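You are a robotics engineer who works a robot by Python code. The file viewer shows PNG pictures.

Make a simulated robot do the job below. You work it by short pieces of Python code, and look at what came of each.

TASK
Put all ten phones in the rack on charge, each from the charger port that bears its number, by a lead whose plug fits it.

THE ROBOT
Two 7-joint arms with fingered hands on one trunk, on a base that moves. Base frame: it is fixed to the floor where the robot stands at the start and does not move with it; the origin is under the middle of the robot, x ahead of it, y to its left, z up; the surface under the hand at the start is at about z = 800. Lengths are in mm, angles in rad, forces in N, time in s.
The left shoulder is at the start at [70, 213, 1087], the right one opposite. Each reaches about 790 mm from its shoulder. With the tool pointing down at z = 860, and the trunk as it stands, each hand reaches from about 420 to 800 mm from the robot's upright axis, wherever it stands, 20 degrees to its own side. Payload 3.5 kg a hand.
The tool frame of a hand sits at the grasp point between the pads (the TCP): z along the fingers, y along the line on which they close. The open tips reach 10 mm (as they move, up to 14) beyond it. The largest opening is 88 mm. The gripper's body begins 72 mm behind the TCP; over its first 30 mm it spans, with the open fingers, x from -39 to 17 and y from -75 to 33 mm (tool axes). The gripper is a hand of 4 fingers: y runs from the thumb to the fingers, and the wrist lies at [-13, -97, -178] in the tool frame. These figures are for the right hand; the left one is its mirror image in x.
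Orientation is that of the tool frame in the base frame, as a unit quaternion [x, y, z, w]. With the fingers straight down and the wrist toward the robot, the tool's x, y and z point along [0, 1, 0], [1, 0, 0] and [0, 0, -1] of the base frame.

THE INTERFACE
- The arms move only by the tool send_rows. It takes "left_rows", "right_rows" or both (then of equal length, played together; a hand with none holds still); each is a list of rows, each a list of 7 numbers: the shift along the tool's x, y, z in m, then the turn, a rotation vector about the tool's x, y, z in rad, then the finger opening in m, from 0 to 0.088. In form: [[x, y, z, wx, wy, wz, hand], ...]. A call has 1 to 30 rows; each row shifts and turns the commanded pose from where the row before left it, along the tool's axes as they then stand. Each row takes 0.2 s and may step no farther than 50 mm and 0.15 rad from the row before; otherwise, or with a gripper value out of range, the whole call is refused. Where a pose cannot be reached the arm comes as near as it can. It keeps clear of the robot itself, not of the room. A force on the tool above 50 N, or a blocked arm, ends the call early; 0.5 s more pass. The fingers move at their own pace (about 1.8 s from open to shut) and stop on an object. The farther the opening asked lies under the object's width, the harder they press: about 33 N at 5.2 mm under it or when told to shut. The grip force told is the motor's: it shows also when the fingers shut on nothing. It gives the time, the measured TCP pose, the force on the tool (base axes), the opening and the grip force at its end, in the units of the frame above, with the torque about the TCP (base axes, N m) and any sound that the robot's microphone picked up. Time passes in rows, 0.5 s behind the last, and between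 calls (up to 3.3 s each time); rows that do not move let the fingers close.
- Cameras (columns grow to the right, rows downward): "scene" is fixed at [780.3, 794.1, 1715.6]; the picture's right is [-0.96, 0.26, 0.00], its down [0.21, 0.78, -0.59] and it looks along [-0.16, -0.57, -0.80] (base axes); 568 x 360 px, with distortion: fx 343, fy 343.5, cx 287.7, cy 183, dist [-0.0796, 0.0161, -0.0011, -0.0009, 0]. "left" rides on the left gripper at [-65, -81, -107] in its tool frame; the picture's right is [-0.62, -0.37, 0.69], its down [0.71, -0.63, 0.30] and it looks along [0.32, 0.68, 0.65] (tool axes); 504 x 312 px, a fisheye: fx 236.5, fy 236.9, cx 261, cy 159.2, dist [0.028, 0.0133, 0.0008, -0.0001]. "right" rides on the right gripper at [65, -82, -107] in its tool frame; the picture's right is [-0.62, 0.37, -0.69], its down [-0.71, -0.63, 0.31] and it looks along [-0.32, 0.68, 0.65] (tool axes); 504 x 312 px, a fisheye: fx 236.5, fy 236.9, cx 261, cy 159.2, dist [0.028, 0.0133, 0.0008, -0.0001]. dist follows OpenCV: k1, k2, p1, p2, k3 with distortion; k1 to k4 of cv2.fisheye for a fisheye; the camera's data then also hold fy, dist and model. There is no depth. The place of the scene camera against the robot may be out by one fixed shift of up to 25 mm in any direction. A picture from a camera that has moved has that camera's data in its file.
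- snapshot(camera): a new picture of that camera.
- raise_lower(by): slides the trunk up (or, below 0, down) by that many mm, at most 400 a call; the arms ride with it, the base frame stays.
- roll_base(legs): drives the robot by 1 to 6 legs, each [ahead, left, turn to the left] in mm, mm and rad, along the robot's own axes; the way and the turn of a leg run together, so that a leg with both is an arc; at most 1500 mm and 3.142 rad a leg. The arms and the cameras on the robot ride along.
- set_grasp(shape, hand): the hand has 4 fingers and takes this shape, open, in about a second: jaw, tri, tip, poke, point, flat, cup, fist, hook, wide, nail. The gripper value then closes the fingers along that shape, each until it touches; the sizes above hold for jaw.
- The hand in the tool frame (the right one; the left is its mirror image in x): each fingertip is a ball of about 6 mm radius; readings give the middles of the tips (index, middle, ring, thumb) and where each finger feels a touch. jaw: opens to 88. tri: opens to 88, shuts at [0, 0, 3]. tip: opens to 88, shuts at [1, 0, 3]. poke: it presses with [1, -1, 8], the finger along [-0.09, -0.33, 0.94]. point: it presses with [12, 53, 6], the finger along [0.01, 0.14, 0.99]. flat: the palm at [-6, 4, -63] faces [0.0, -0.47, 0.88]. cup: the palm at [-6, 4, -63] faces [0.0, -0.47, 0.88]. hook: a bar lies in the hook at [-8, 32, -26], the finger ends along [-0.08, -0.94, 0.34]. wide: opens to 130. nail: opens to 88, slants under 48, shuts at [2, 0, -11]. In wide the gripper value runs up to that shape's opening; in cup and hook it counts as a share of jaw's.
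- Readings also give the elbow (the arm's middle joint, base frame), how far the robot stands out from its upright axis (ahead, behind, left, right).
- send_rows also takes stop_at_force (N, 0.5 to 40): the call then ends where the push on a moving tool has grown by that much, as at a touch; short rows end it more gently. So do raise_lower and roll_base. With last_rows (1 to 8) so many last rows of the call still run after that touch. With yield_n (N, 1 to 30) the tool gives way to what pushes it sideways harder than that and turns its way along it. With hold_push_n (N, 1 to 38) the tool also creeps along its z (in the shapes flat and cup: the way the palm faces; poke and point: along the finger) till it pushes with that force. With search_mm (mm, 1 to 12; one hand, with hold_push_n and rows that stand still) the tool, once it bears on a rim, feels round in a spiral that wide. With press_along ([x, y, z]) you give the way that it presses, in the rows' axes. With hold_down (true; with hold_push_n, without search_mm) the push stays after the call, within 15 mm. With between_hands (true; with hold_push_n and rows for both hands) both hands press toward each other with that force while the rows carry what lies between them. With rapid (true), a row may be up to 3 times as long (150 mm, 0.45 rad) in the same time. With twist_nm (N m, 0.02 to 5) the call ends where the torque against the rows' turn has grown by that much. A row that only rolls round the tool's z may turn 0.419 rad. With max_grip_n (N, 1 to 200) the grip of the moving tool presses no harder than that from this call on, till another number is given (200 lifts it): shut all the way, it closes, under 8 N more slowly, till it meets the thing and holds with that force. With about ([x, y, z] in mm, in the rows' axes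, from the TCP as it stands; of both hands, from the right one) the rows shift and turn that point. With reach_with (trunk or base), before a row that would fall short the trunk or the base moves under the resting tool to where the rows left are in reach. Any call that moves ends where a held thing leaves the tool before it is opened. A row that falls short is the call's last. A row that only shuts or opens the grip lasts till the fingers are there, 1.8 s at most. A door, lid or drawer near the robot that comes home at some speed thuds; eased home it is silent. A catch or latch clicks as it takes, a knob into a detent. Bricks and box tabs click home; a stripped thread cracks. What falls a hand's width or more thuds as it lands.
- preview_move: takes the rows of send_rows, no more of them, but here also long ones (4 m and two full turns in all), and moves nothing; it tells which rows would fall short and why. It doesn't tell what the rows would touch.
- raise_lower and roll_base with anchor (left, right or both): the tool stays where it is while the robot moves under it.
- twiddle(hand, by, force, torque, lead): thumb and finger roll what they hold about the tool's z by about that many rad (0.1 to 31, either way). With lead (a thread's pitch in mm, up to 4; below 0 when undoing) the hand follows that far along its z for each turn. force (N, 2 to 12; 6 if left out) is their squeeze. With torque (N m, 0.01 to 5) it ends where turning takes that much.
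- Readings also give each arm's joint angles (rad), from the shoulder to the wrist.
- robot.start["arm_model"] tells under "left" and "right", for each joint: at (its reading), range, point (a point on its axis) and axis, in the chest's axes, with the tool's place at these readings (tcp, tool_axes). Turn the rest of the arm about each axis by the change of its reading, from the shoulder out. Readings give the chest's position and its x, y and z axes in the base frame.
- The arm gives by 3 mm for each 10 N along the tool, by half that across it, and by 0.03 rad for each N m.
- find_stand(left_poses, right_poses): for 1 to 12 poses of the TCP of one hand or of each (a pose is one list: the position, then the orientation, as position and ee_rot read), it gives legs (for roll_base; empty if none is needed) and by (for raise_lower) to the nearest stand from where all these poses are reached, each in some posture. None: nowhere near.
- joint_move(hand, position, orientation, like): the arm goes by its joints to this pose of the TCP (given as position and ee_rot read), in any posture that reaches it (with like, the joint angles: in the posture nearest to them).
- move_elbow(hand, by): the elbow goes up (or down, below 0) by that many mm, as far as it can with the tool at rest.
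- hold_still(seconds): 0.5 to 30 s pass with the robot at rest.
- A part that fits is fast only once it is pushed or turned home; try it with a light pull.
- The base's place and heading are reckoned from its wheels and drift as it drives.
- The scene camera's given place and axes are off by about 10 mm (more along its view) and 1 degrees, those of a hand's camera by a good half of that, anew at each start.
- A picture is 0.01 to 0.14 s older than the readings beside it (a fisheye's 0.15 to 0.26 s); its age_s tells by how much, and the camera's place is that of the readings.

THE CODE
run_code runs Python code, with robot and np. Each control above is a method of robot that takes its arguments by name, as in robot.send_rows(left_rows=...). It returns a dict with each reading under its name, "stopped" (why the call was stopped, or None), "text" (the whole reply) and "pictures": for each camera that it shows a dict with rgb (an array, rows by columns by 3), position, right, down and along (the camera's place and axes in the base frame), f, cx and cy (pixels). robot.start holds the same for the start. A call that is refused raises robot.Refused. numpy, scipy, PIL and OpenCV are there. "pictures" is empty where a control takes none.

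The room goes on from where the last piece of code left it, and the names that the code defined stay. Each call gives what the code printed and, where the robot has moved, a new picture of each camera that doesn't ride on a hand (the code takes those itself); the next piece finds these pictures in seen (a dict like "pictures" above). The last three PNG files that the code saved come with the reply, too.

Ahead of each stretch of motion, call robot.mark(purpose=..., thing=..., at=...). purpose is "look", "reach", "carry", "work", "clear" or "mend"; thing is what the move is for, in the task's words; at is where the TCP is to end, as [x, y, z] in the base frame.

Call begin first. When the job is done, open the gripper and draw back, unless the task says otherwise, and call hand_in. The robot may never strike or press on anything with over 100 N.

Request:
begin()

```text
The code runs in /workdir/runs/start0.
t: 0.0
left_position: [378.7, 415.9, 1204.4]
left_ee_rot: [0.708, 0.706, -0.002, 0.0]
left_contact_force: [-0.7, 0.1, 0.7]
left_wrist_torque: [-0.02, 0.01, 0.02]
left_width: 87.5
left_grip_force: 0.0
left_shape: jaw
left_fingertips: [[-5.1, 50.1, 1.6], [8.9, 49.7, 2.4], [23.5, 50.1, 0.0], [-0.3, -49.8, 1.8]]
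left_joint angles: [2.964, -0.07, -1.243, 1.614, -1.269, -0.731, 0.038]
left_elbow: [132.2, 220.4, 1377.1]
right_position: [561.2, 11.9, 1139.3]
right_ee_rot: [0.707, 0.708, -0.001, 0.0]
right_contact_force: [0.2, -0.3, 0.6]
right_wrist_torque: [0.03, 0.0, 0.01]
right_width: 87.7
right_grip_force: 0.1
right_shape: jaw
right_fingertips: [[4.6, 48.6, 1.3], [-8.9, 49.2, 3.0], [-23.0, 49.6, -0.6], [0.8, -50.1, 0.9]]
right_joint angles: [2.567, -0.131, 0.904, 1.126, 1.047, -0.609, -0.269]
right_elbow: [241.5, -151.2, 1319.9]
trunk travel left (down, up): [-650.0, 190.0]
robot x, y, heading: [0.7, 0.7, 0.002]
stands out: [626.0, 265.0, 467.0, 271.0]
chest position: [3.3, 0.7, 1086.6]
chest axes: [[1.0, 0.0, -0.0025], [0.0, 1.0, -0.0012], [0.0025, 0.0012, 1.0]]
at 0 s; pictures: scene
```

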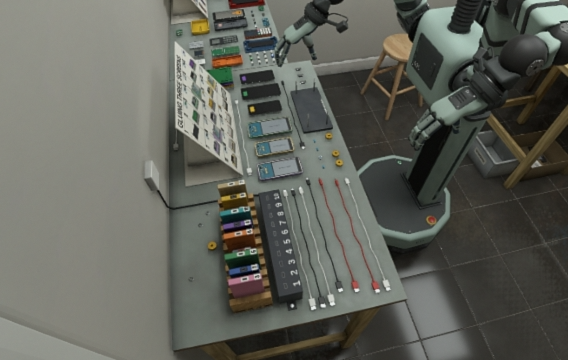

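```python
from PIL import Image
import cv2, json
print(robot.start.keys())
print(json.dumps(robot.start['arm_model'],default=str)[:3000])
P={}
for c in ['scene','left','right']:
    r=robot.snapshot(camera=c)
    P[c]=r['pictures'][c]
    print({k:v for k,v in P[c].items() if k!='rgb'})
def save(im,name,s=2,box=None):
    if isinstance(im,dict): im=im['rgb']
    I=Image.fromarray(np.asarray(im).astype(np.uint8))
    if box: I=I.crop(box)
    I=I.resize((int(I.width*s),int(I.height*s)),Image.LANCZOS)
    I.save(name)
save(P['scene'],'a.png',5,(190,160,420,330))
save(P['left'],'b.png',2.5)
save(P['right'],'c.png',2.5)
```

```text
dict_keys(['stopped', 'text', 't', 'left_position', 'left_ee_rot', 'left_contact_force', 'left_wrist_torque', 'left_width', 'left_grip_force', 'left_shape', 'left_fingertips', 'left_joint angles', 'left_elbow', 'right_position', 'right_ee_rot', 'right_contact_force', 'right_wrist_torque', 'right_width', 'right_grip_force', 'right_shape', 'right_fingertips', 'right_joint angles', 'right_elbow', 'trunk travel left (down, up)', 'robot x, y, heading', 'stands out', 'chest position', 'chest axes', 'pictures', 'arm_model'])
{"left": {"at": [2.96392, -0.06964, -1.24302, 1.61426, -1.2692, -0.73147, 0.03822], "range": [[-1.15192, 2.96706], [-0.40143, 2.56563], [-2.56563, 2.56563], [0.03491, 2.51327], [-1.46608, 1.46608], [-2.00713, 2.00713], [-3.00197, 3.00197]], "point": [[67.3, 144.0, 0.5], [67.3, 211.5, 0.6], [82.7, 205.3, 87.5], [128.1, 217.9, 290.7], [204.6, 426.9, 311.9], [275.6, 425.0, 298.2], [308.9, 425.1, 254.4]], "axis": [[0.0, -1.0, -0.0012], [-0.9847, -0.0002, 0.1743], [-0.1739, 0.0709, -0.9822], [-0.9284, 0.3209, 0.1875], [0.188, -0.0298, 0.9817], [-0.0303, -0.9992, -0.0245], [-0.605, -0.0012, 0.7962]], "slides": [false, false, false, false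, false, false, false], "tcp": [373.2, 412.7, 120.8], "tool_axes": [[-0.0001, 1.0, 0.0014], [1.0, 0.0001, 0.004], [0.004, 0.0014, -1.0]]}, "right": {"at": [2.56808, -0.13055, 0.90408, 1.12591, 1.04755, -0.60895, -0.26843], "range": [[-1.15192, 2.96706], [-0.40143, 2.56563], [-2.56563, 2.56563], [0.03491, 2.51327], [-1.46608, 1.46608], [-2.00713, 2.00713], [-3.00197, 3.00197]], "point": [[67.3, -146.8, 0.1], [67.3, -214.2, 0.1], [114.8, -202.8, 73.9], [238.9, -153.6, 234.1], [391.2, 8.4, 256.8], [458.9, -2.6, 233.7], [492.1, -2.5, 189.9]], "axis": [[0.0, -1.0, -0.0012], [0.8413, 0.0007, -0.5405], [0.5359, 0.1292, 0.8343], [-0.7047, 0.6127, 0.3578], [-0.2837, 0.2189, -0.9336], [-0.2112, -0.9639, -0.1618], [0.6049, 0.0012, -0.7963]], "slides": [false, false, false, false, false, false, false], "tcp": [556.4, 10.3, 56.3], "tool_axes": [[-0.0001, 1.0, 0.0014], [1.0, 0.0, 0.0039], [0.0039, 0.0014, -1.0]]}}
{'position': array([ 780.3,  794.1, 1715.6]), 'right': array([-0.9646,  0.2636,  0.    ]), 'down': array([ 0.212,  0.776, -0.594]), 'along': array([-0.1566, -0.573 , -0.8045]), 'f': 343.0, 'cx': 287.7, 'cy': 183.0, 'fy': 343.5, 'dist': array([-0.0796,  0.0161, -0.0011, -0.0009,  0.    ]), 'model': 'radial', 'age_s': 0.026}
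{'position': array([ 297.8,  351.9, 1311.2]), 'right': array([-0.368 , -0.6206, -0.6924]), 'down': array([-0.6307,  0.7137, -0.3046]), 'along': array([ 0.6832,  0.3246, -0.6541]), 'f': 236.5, 'cx': 261.0, 'cy': 159.2, 'fy': 236.9, 'dist': array([ 0.028 ,  0.0133,  0.0008, -0.0001]), 'model': 'fisheye', 'age_s': 0.19}
{'position': array([ 480.9,   78.6, 1246. ]), 'right': array([ 0.3689, -0.6192,  0.6932]), 'down': array([-0.63  , -0.7149, -0.3032]), 'along': array([ 0.6833, -0.3248, -0.6538]), 'f': 236.5, 'cx': 261.0, 'cy': 159.2, 'fy': 236.9, 'dist': array([ 0.028 ,  0.0133,  0.0008, -0.0001]), 'model': 'fisheye', 'age_s': 0.238}
at 0 s; pictures: a.png, b.png, c.png
```

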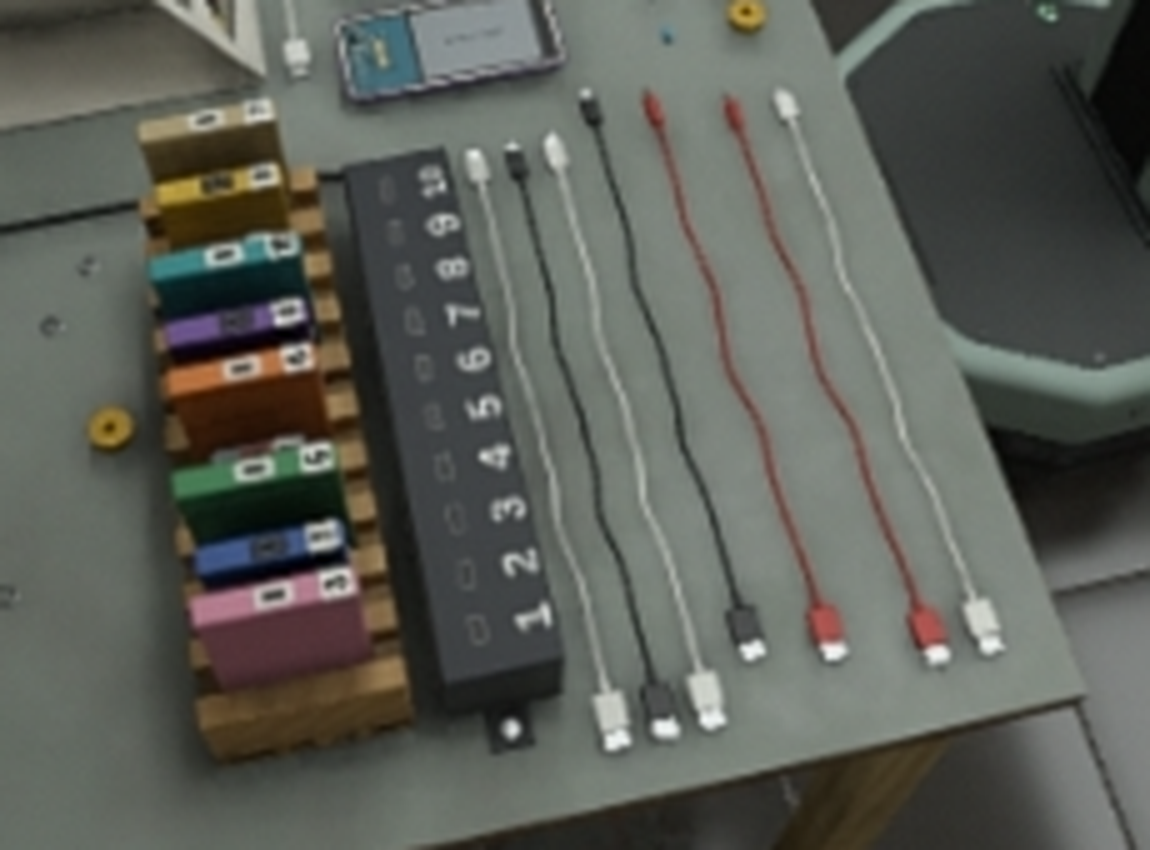

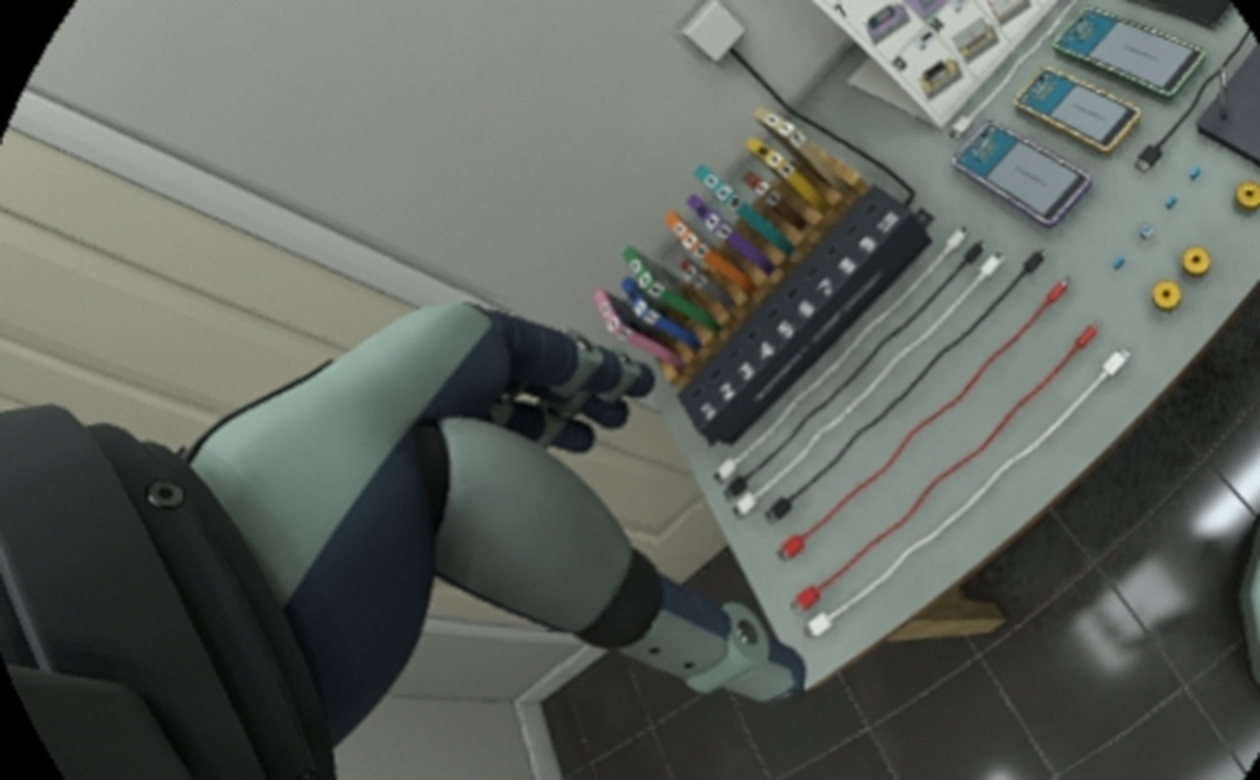

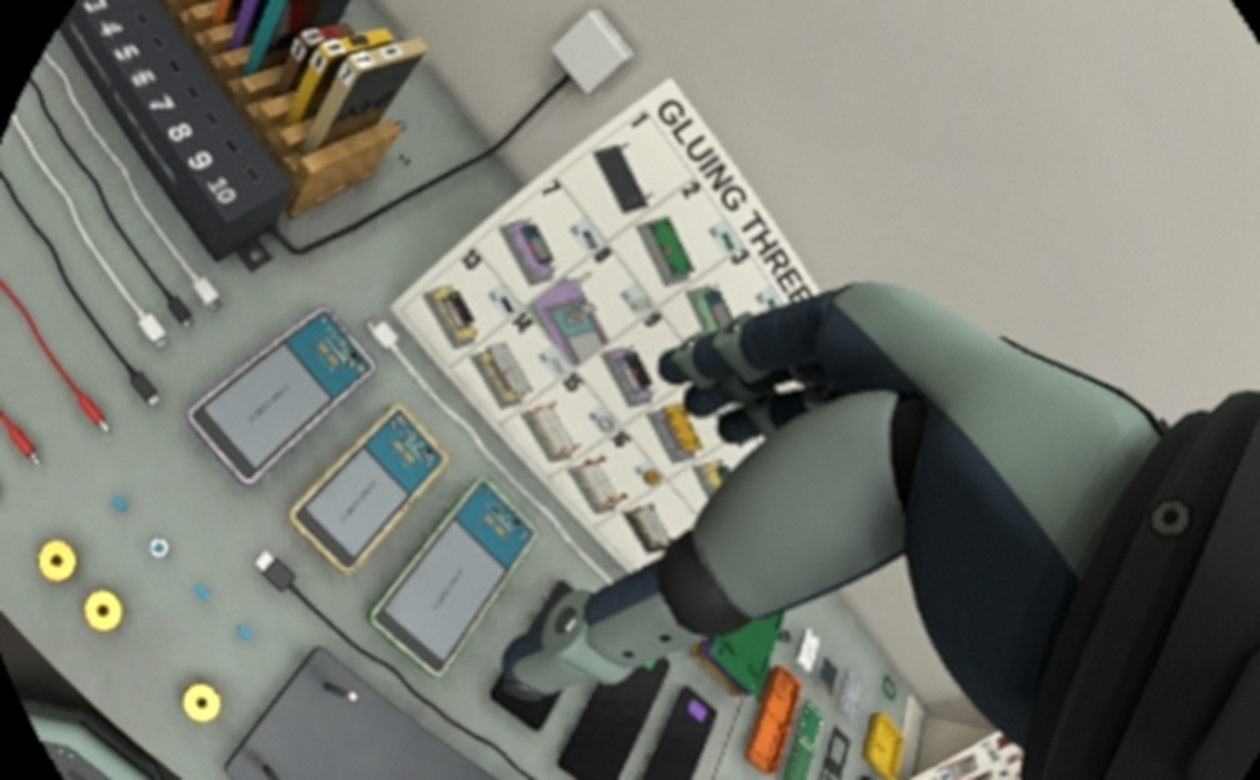

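```python
def multi(c,n=8):
    L=[robot.snapshot(camera=c)['pictures'][c] for i in range(n)]
    p=dict(L[0]); p['rgb']=np.mean([l['rgb'].astype(float) for l in L],axis=0)
    return p
for c in ['scene','left','right']: P[c]=multi(c)
P0=dict(P)
save(P['scene'],'a.png',5,(170,0,400,200))
save(P['left'],'b.png',6,(220,20,420,200))
save(P['scene'],'c.png',2.5)
print(robot.snapshot(camera='left')['text'])
```

```text
taken
at 0 s; pictures: a.png, b.png, c.png
```

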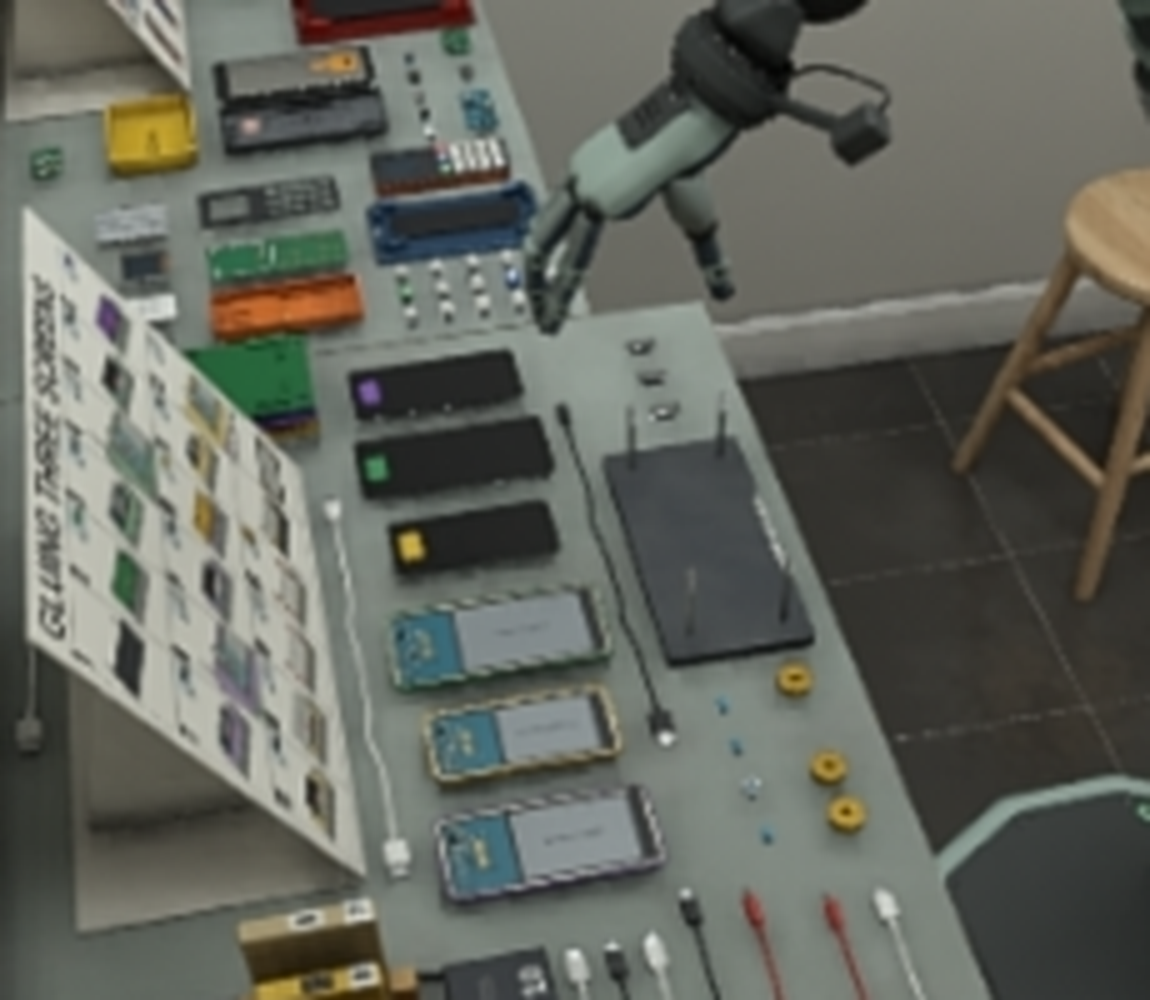

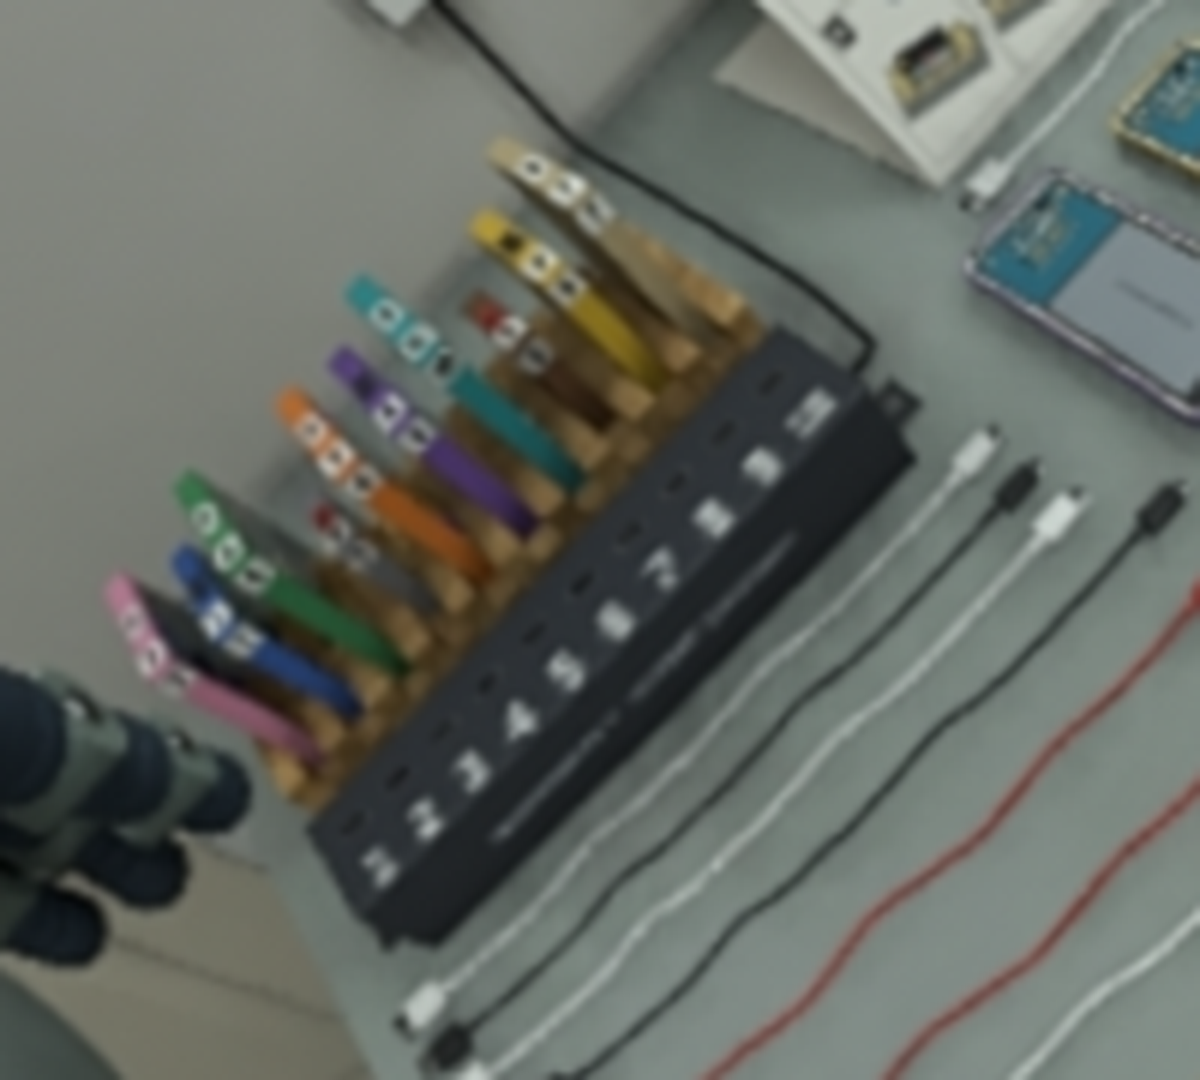

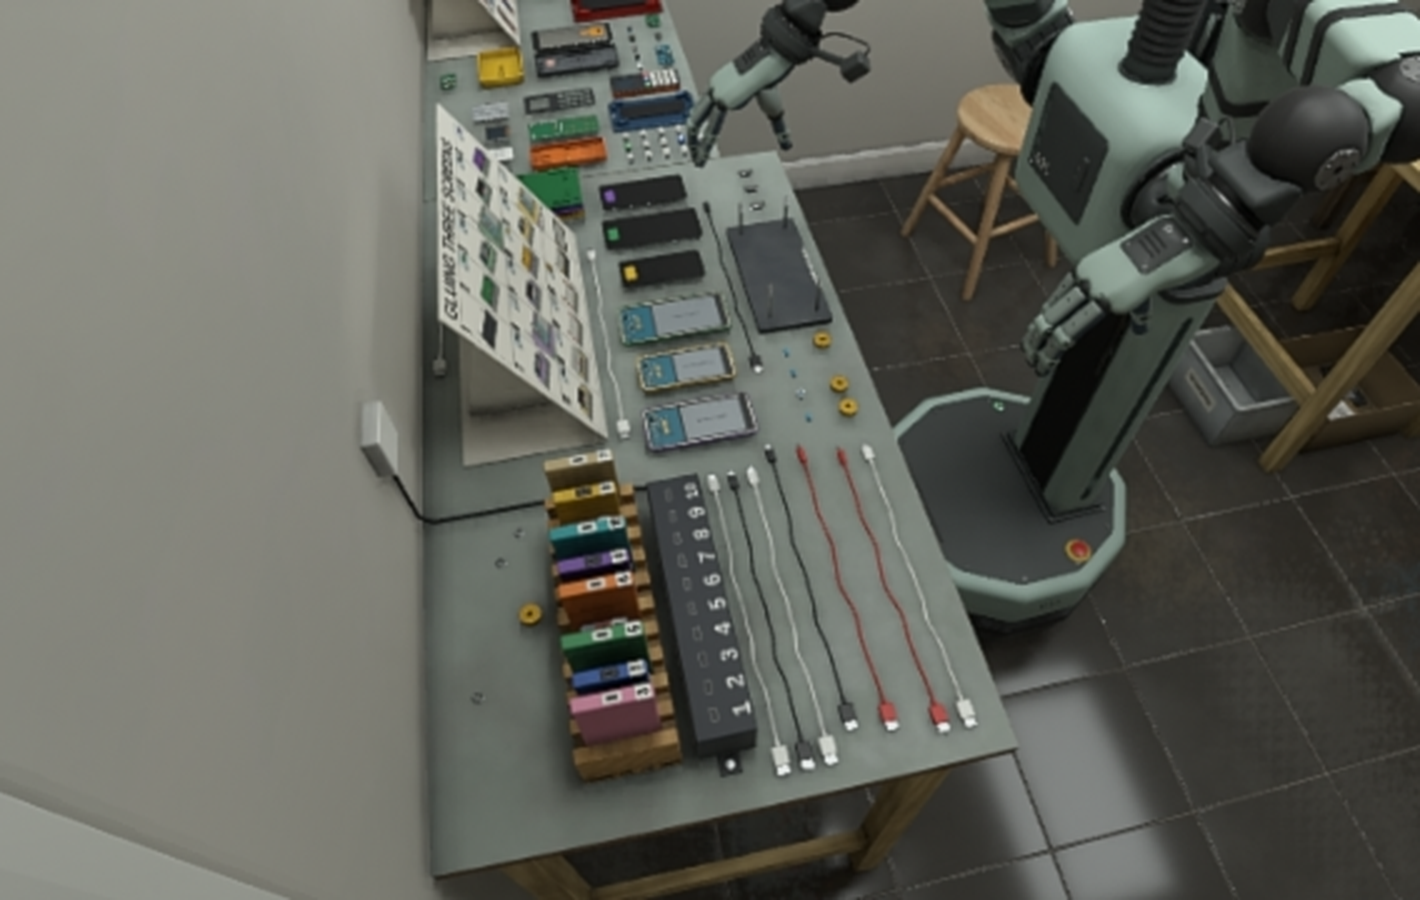

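```python
from scipy.spatial.transform import Rotation as Rot
from scipy.optimize import least_squares
def camR(p):
    M=np.array([p['right'],p['down'],p['along']],float)
    u,s,vt=np.linalg.svd(M); return u@vt
def proj(p,X):
    X=np.asarray(X,float); sh=X.shape[:-1]
    Y=(X.reshape(-1,3)-p['position'])@camR(p).T
    d=p['dist']
    if p['model']=='fisheye':
        r=np.hypot(Y[:,0],Y[:,1])+1e-12; th=np.arctan2(r,Y[:,2])
        td=th*(1+d[0]*th**2+d[1]*th**4+d[2]*th**6+d[3]*th**8)
        u=Y[:,0]/r*td; v=Y[:,1]/r*td
    else:
        x=Y[:,0]/Y[:,2]; y=Y[:,1]/Y[:,2]; r2=x*x+y*y
        k=1+d[0]*r2+d[1]*r2**2+d[4]*r2**3
        u=x*k+2*d[2]*x*y+d[3]*(r2+2*x*x); v=y*k+d[2]*(r2+2*y*y)+2*d[3]*x*y
    return np.stack([u*p['f']+p['cx'],v*p['fy']+p['cy']],-1).reshape(sh+(2,))
def ray(p,uv):
    u=(uv[0]-p['cx'])/p['f']; v=(uv[1]-p['cy'])/p['fy']; d=p['dist']
    if p['model']=='fisheye':
        td=np.hypot(u,v)+1e-12; th=td
        for i in range(20): th=td/(1+d[0]*th**2+d[1]*th**4+d[2]*th**6+d[3]*th**8)
        Y=np.array([u/td*np.sin(th),v/td*np.sin(th),np.cos(th)])
    else:
        x,y=u,v
        for i in range(20):
            r2=x*x+y*y;k=1+d[0]*r2+d[1]*r2**2+d[4]*r2**3
            x=(u-2*d[2]*x*y-d[3]*(r2+2*x*x))/k; y=(v-d[2]*(r2+2*y*y)-2*d[3]*x*y)/k
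        Y=np.array([x,y,1]);Y/=np.linalg.norm(Y)
    return camR(p).T@Y
def onz(p,uv,z):
    r=ray(p,uv); return p['position']+r*(z-p['position'][2])/r[2]
def tri(obs):
    A=np.zeros((3,3));b=np.zeros(3)
    for p,uv in obs:
        r=ray(p,uv);M=np.eye(3)-np.outer(r,r);A+=M;b+=M@p['position']
    X=np.linalg.solve(A,b)
    return X,[np.round(proj(p,X)-np.array(uv),1) for p,uv in obs]
from PIL import ImageDraw
def ortho(p,z,xr,yr,s=2,name=None,grid=50):
    # up = +x, left=+y
    xs=np.arange(xr[1],xr[0],-1/s); ys=np.arange(yr[1],yr[0],-1/s)
    Yg,Xg=np.meshgrid(ys,xs)
    uv=proj(p,np.stack([Xg,Yg,np.full_like(Xg,z)],-1)).astype(np.float32)
    im=cv2.remap(np.asarray(p['rgb'],np.float32),uv[...,0],uv[...,1],cv2.INTER_CUBIC)
    I=Image.fromarray(np.clip(im,0,255).astype(np.uint8)); D=ImageDraw.Draw(I)
    if grid:
        for x in np.arange(np.ceil(xr[0]/grid)*grid,xr[1],grid):
            D.text((2,(xr[1]-x)*s),str(int(x)),fill=(255,255,0))
            for y in np.arange(np.ceil(yr[0]/grid)*grid,yr[1],grid):
                cx,cy=(yr[1]-y)*s,(xr[1]-x)*s
                D.line([cx-3,cy,cx+3,cy],fill=(255,255,0));D.line([cx,cy-3,cx,cy+3],fill=(255,255,0))
        for y in np.arange(np.ceil(yr[0]/grid)*grid,yr[1],grid): D.text(((yr[1]-y)*s,2),str(int(y)),fill=(255,255,0))
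    if name: I.save(name)
    return I
np.set_printoptions(precision=3,suppress=True,linewidth=150)
ortho(P['scene'],800,(300,1000),(-450,700),1.3,'a.png')
ortho(P['left'],800,(300,1000),(-450,700),1.3,'b.png')
ortho(P['right'],800,(300,1000),(-450,700),1.3,'c.png')
```

```text
at 0 s; pictures: a.png, b.png, c.png
```

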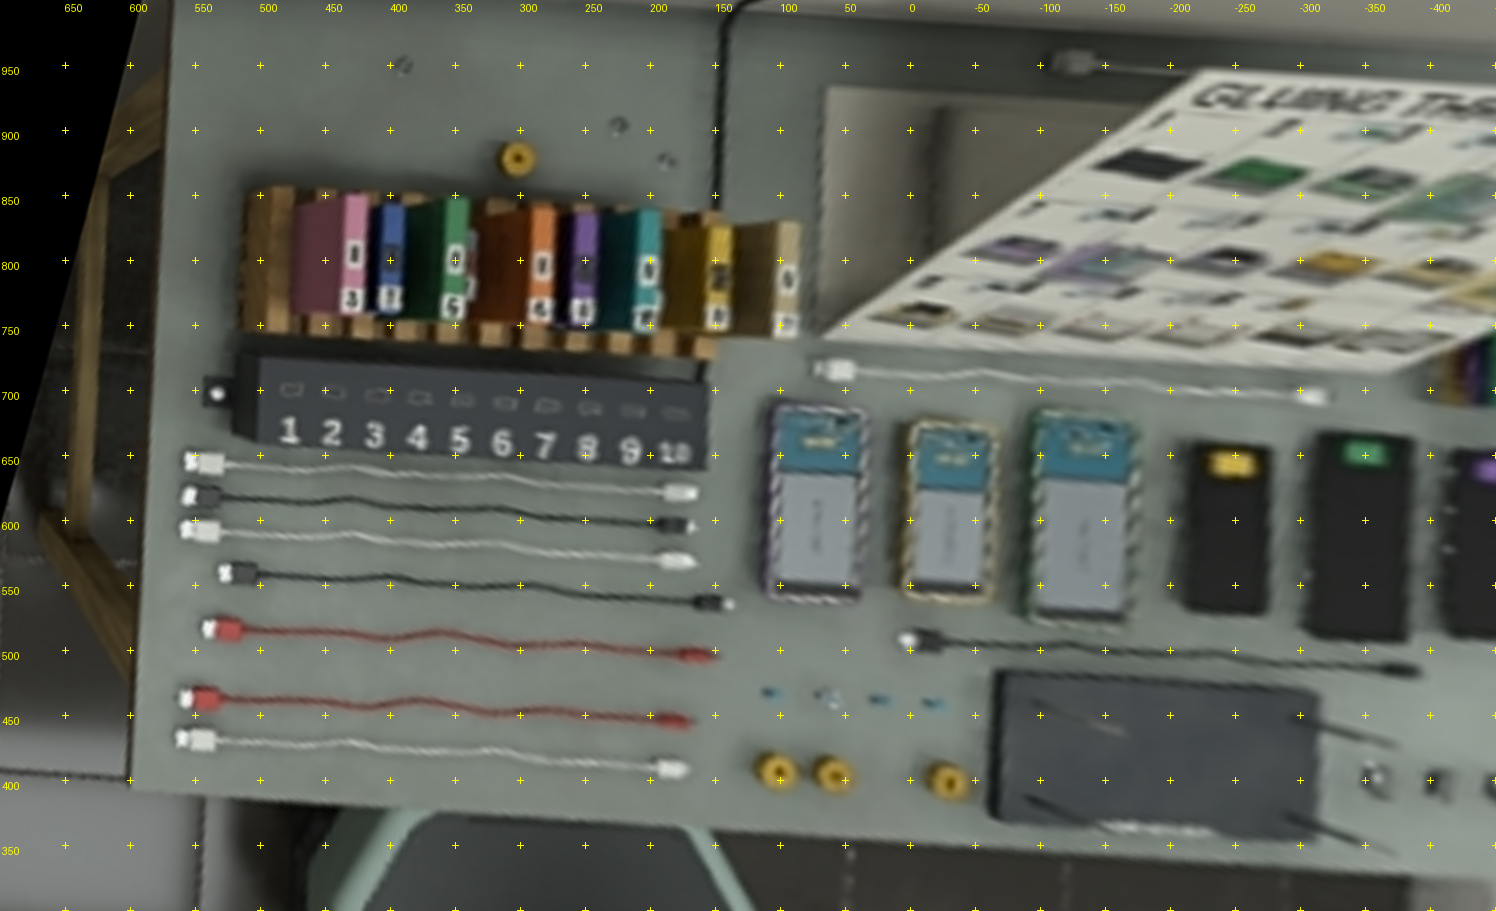

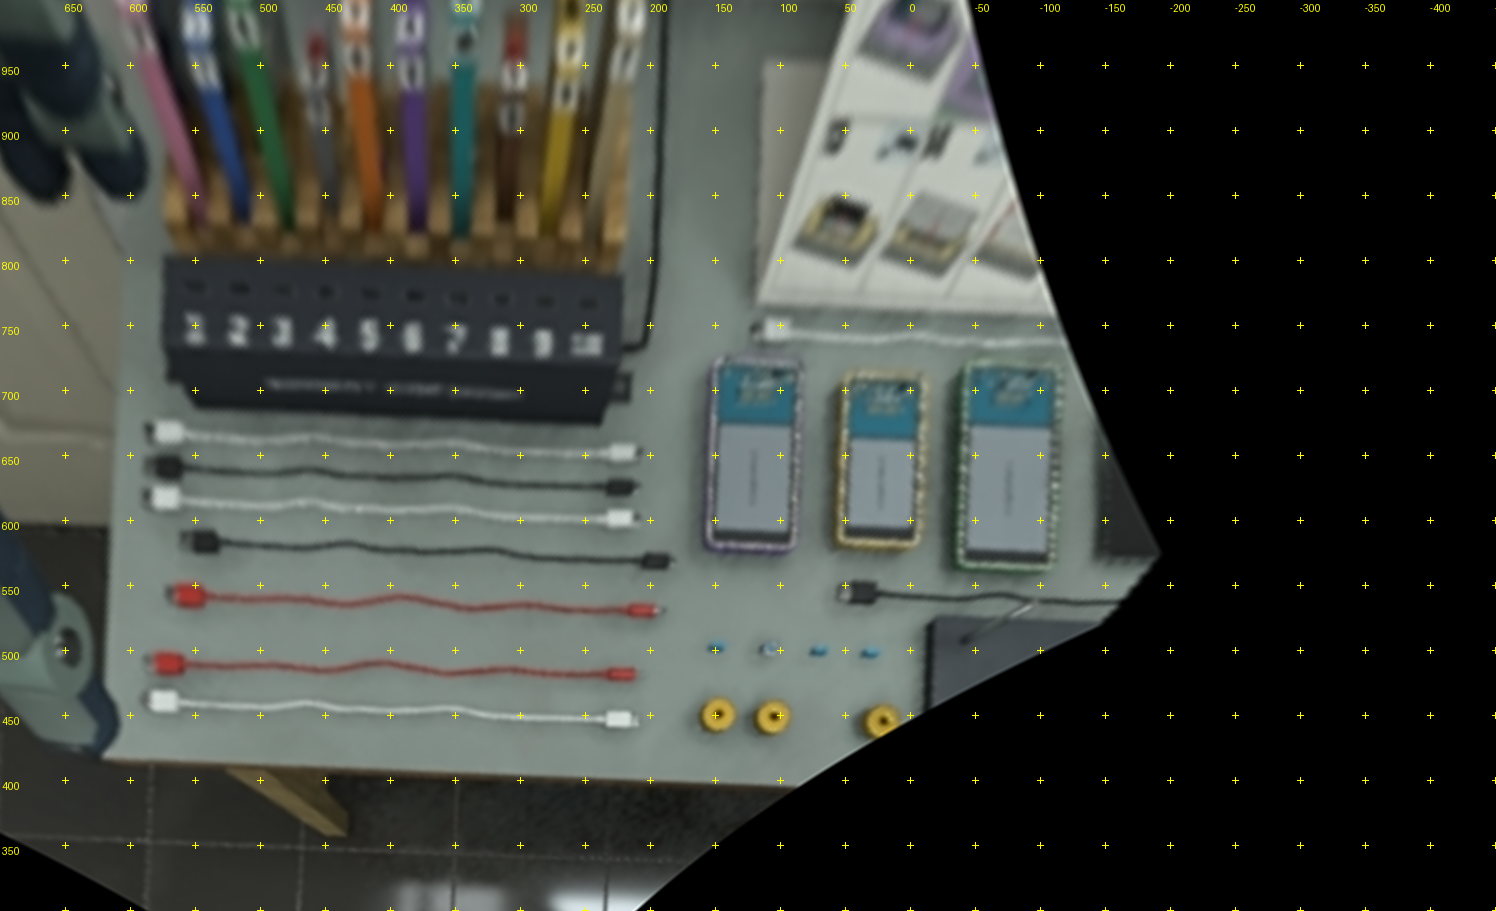

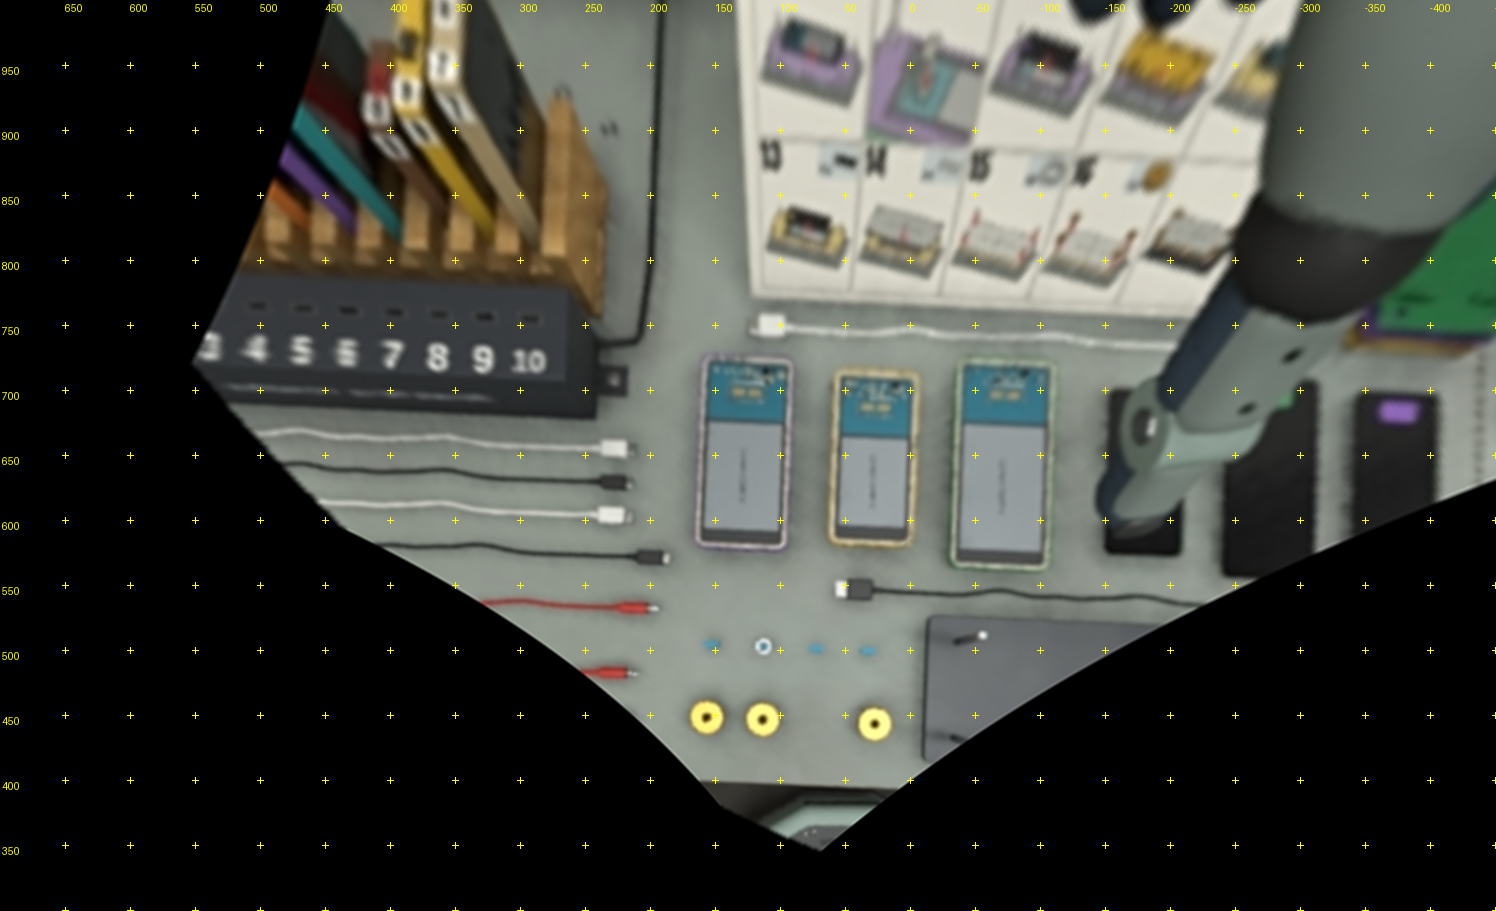

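```python
# feature picks from the ortho pictures (1.3 px/mm, top=1000, left=700)
def o2uv(p,px,py,z=800,s=1.3,x1=1000,y1=700): return proj(p,np.array([x1-py/s,y1-px/s,z]))
F={ # scene, left, right
'disc1':[(777,771),(718,714),(706,717)],
'disc2':[(834,775),(773,717),(762,719)],
'disc3':[(948,781),(882,720),(874,724)],
'blue1':[(770,693),(716,648),(712,645)],
'blue3':[(879,700),(819,651),(816,649)],
'blue4':[(932,704),(870,653),(868,651)],
'A8':[(840,370),(777,329),(771,325)],
'A9':[(930,641),(864,593),(860,590)],
's1':[(678,492),(622,452),(614,448)],
's2':[(672,525),(620,487),(613,482)],
's3':[(675,560),(619,518),(611,514)],
's4':[(708,602),(656,561),(650,557)],
's5':[(693,655),(641,610),(632,608)],
'A1':[(210,463),(169,432),None],
'A3':[(207,531),(166,497),None],
'A5':[(228,629),(190,596),None],
'A6':[(206,699),(170,663),None],
'A7':[(202,740),(164,701),None],
'p10':[(676,413),(588,303),(530,319)],
'p9':[(633,411),(545,301),(485,317)],
'p7':[(548,406),(458,298),(394,312)],
'p4':[(420,397),(326,292),(257,306)],
'p1':[(291,389),(195,287),None],
'boardL':[(821,337),(758,303),(753,296)],
'tabcorner':[(132,789),(104,759),None],
}
cams=['scene','left','right']
OB={k:{c:o2uv(P0[c],*v[i]) for i,c in enumerate(cams) if v[i]} for k,v in F.items()}
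OB['tanTopFar']={'scene':np.array([190+143/5,160+128/5]),'left':np.array([220+497/6,20+148/6]),'right':np.array([422/2.5,44/2.5])}
OB['wallbox']={'scene':np.array([372/2.5,437/2.5]),'left':np.array([712/2.5,30/2.5]),'right':np.array([594/2.5,52/2.5])}
def adj(p,d):
    q=dict(p);R=Rot.from_rotvec(d[3:]).as_matrix()
    q['position']=p['position']+d[:3]
    for k in ['right','down','along']: q[k]=R@p[k]
    return q
names=list(OB)
X0=np.array([tri([(P0[c],uv) for c,uv in OB[k].items()])[0] for k in names])
def res(v):
    r=[];Q={c:adj(P0[c],v[6*i:6*i+6]) for i,c in enumerate(cams)}
    X=v[18:].reshape(-1,3)
    for j,k in enumerate(names):
        for c,uv in OB[k].items(): r+=list((proj(Q[c],X[j])-uv)/(0.4 if k not in('wallbox','tanTopFar') else 1.5))
    r+=list(v[0:3]/20)+list(v[3:6]/0.015)
    for i in (1,2): r+=list(v[6*i:6*i+3]/3)+list(v[6*i+3:6*i+6]/0.008)
    return np.array(r)
s=least_squares(res,np.r_[np.zeros(18),X0.ravel()],x_scale='jac')
print(s.cost,s.x[:18].reshape(3,6))
for k,X in zip(names,s.x[18:].reshape(-1,3)): print(k,X.round(1))
Q0={c:adj(P0[c],s.x[6*i:6*i+6]) for i,c in enumerate(cams)}
dscene=s.x[:6].copy()
save(P0['scene'],'a.png',10,(205,170,315,300))
save(P0['right'],'b.png',10,(80,0,190,95))
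save(P0['scene'],'c.png',7,(150,20,290,200))
```

```text
7.5623133539188965 [[  5.326   5.683 -16.922   0.017  -0.008   0.017]
 [  0.938   0.241   2.144  -0.002  -0.002  -0.003]
 [ -1.058  -0.369  -1.763  -0.005   0.      0.   ]]
disc1 [448.7 151.5 815.1]
disc2 [446.9 110.1 814.5]
disc3 [443.7  27.2 814.1]
blue1 [502.4 148.8 804.5]
blue3 [499.4  70.1 805.5]
blue4 [497.8  30.8 805.2]
A8 [742.3 103.9 809.5]
A9 [543.6  36.7 807.6]
s1 [649.9 221.4 809.1]
s2 [625.2 222.9 806.3]
s3 [600.1 223.6 809.2]
s4 [568.8 195.3 805.6]
s5 [529.9 207.9 808.7]
A1 [664.9 565.5 809.9]
A3 [614.7 567.3 811.2]
A5 [541.5 550.2 808.2]
A6 [489.9 565.5 809. ]
A7 [460.3 568.8 811.6]
p10 [713.1 258.5 863.5]
p9 [714.1 287.8 863.7]
p7 [716.6 346.8 864.1]
p4 [720.5 435.7 864.3]
p1 [724.6 524.6 863.7]
boardL [765.6 117.1 807. ]
tabcorner [419.  618.4 802.9]
tanTopFar [837.7 252.2 958.7]
wallbox [1012.9  183.9  975.2]
at 0 s; pictures: a.png, b.png, c.png
```

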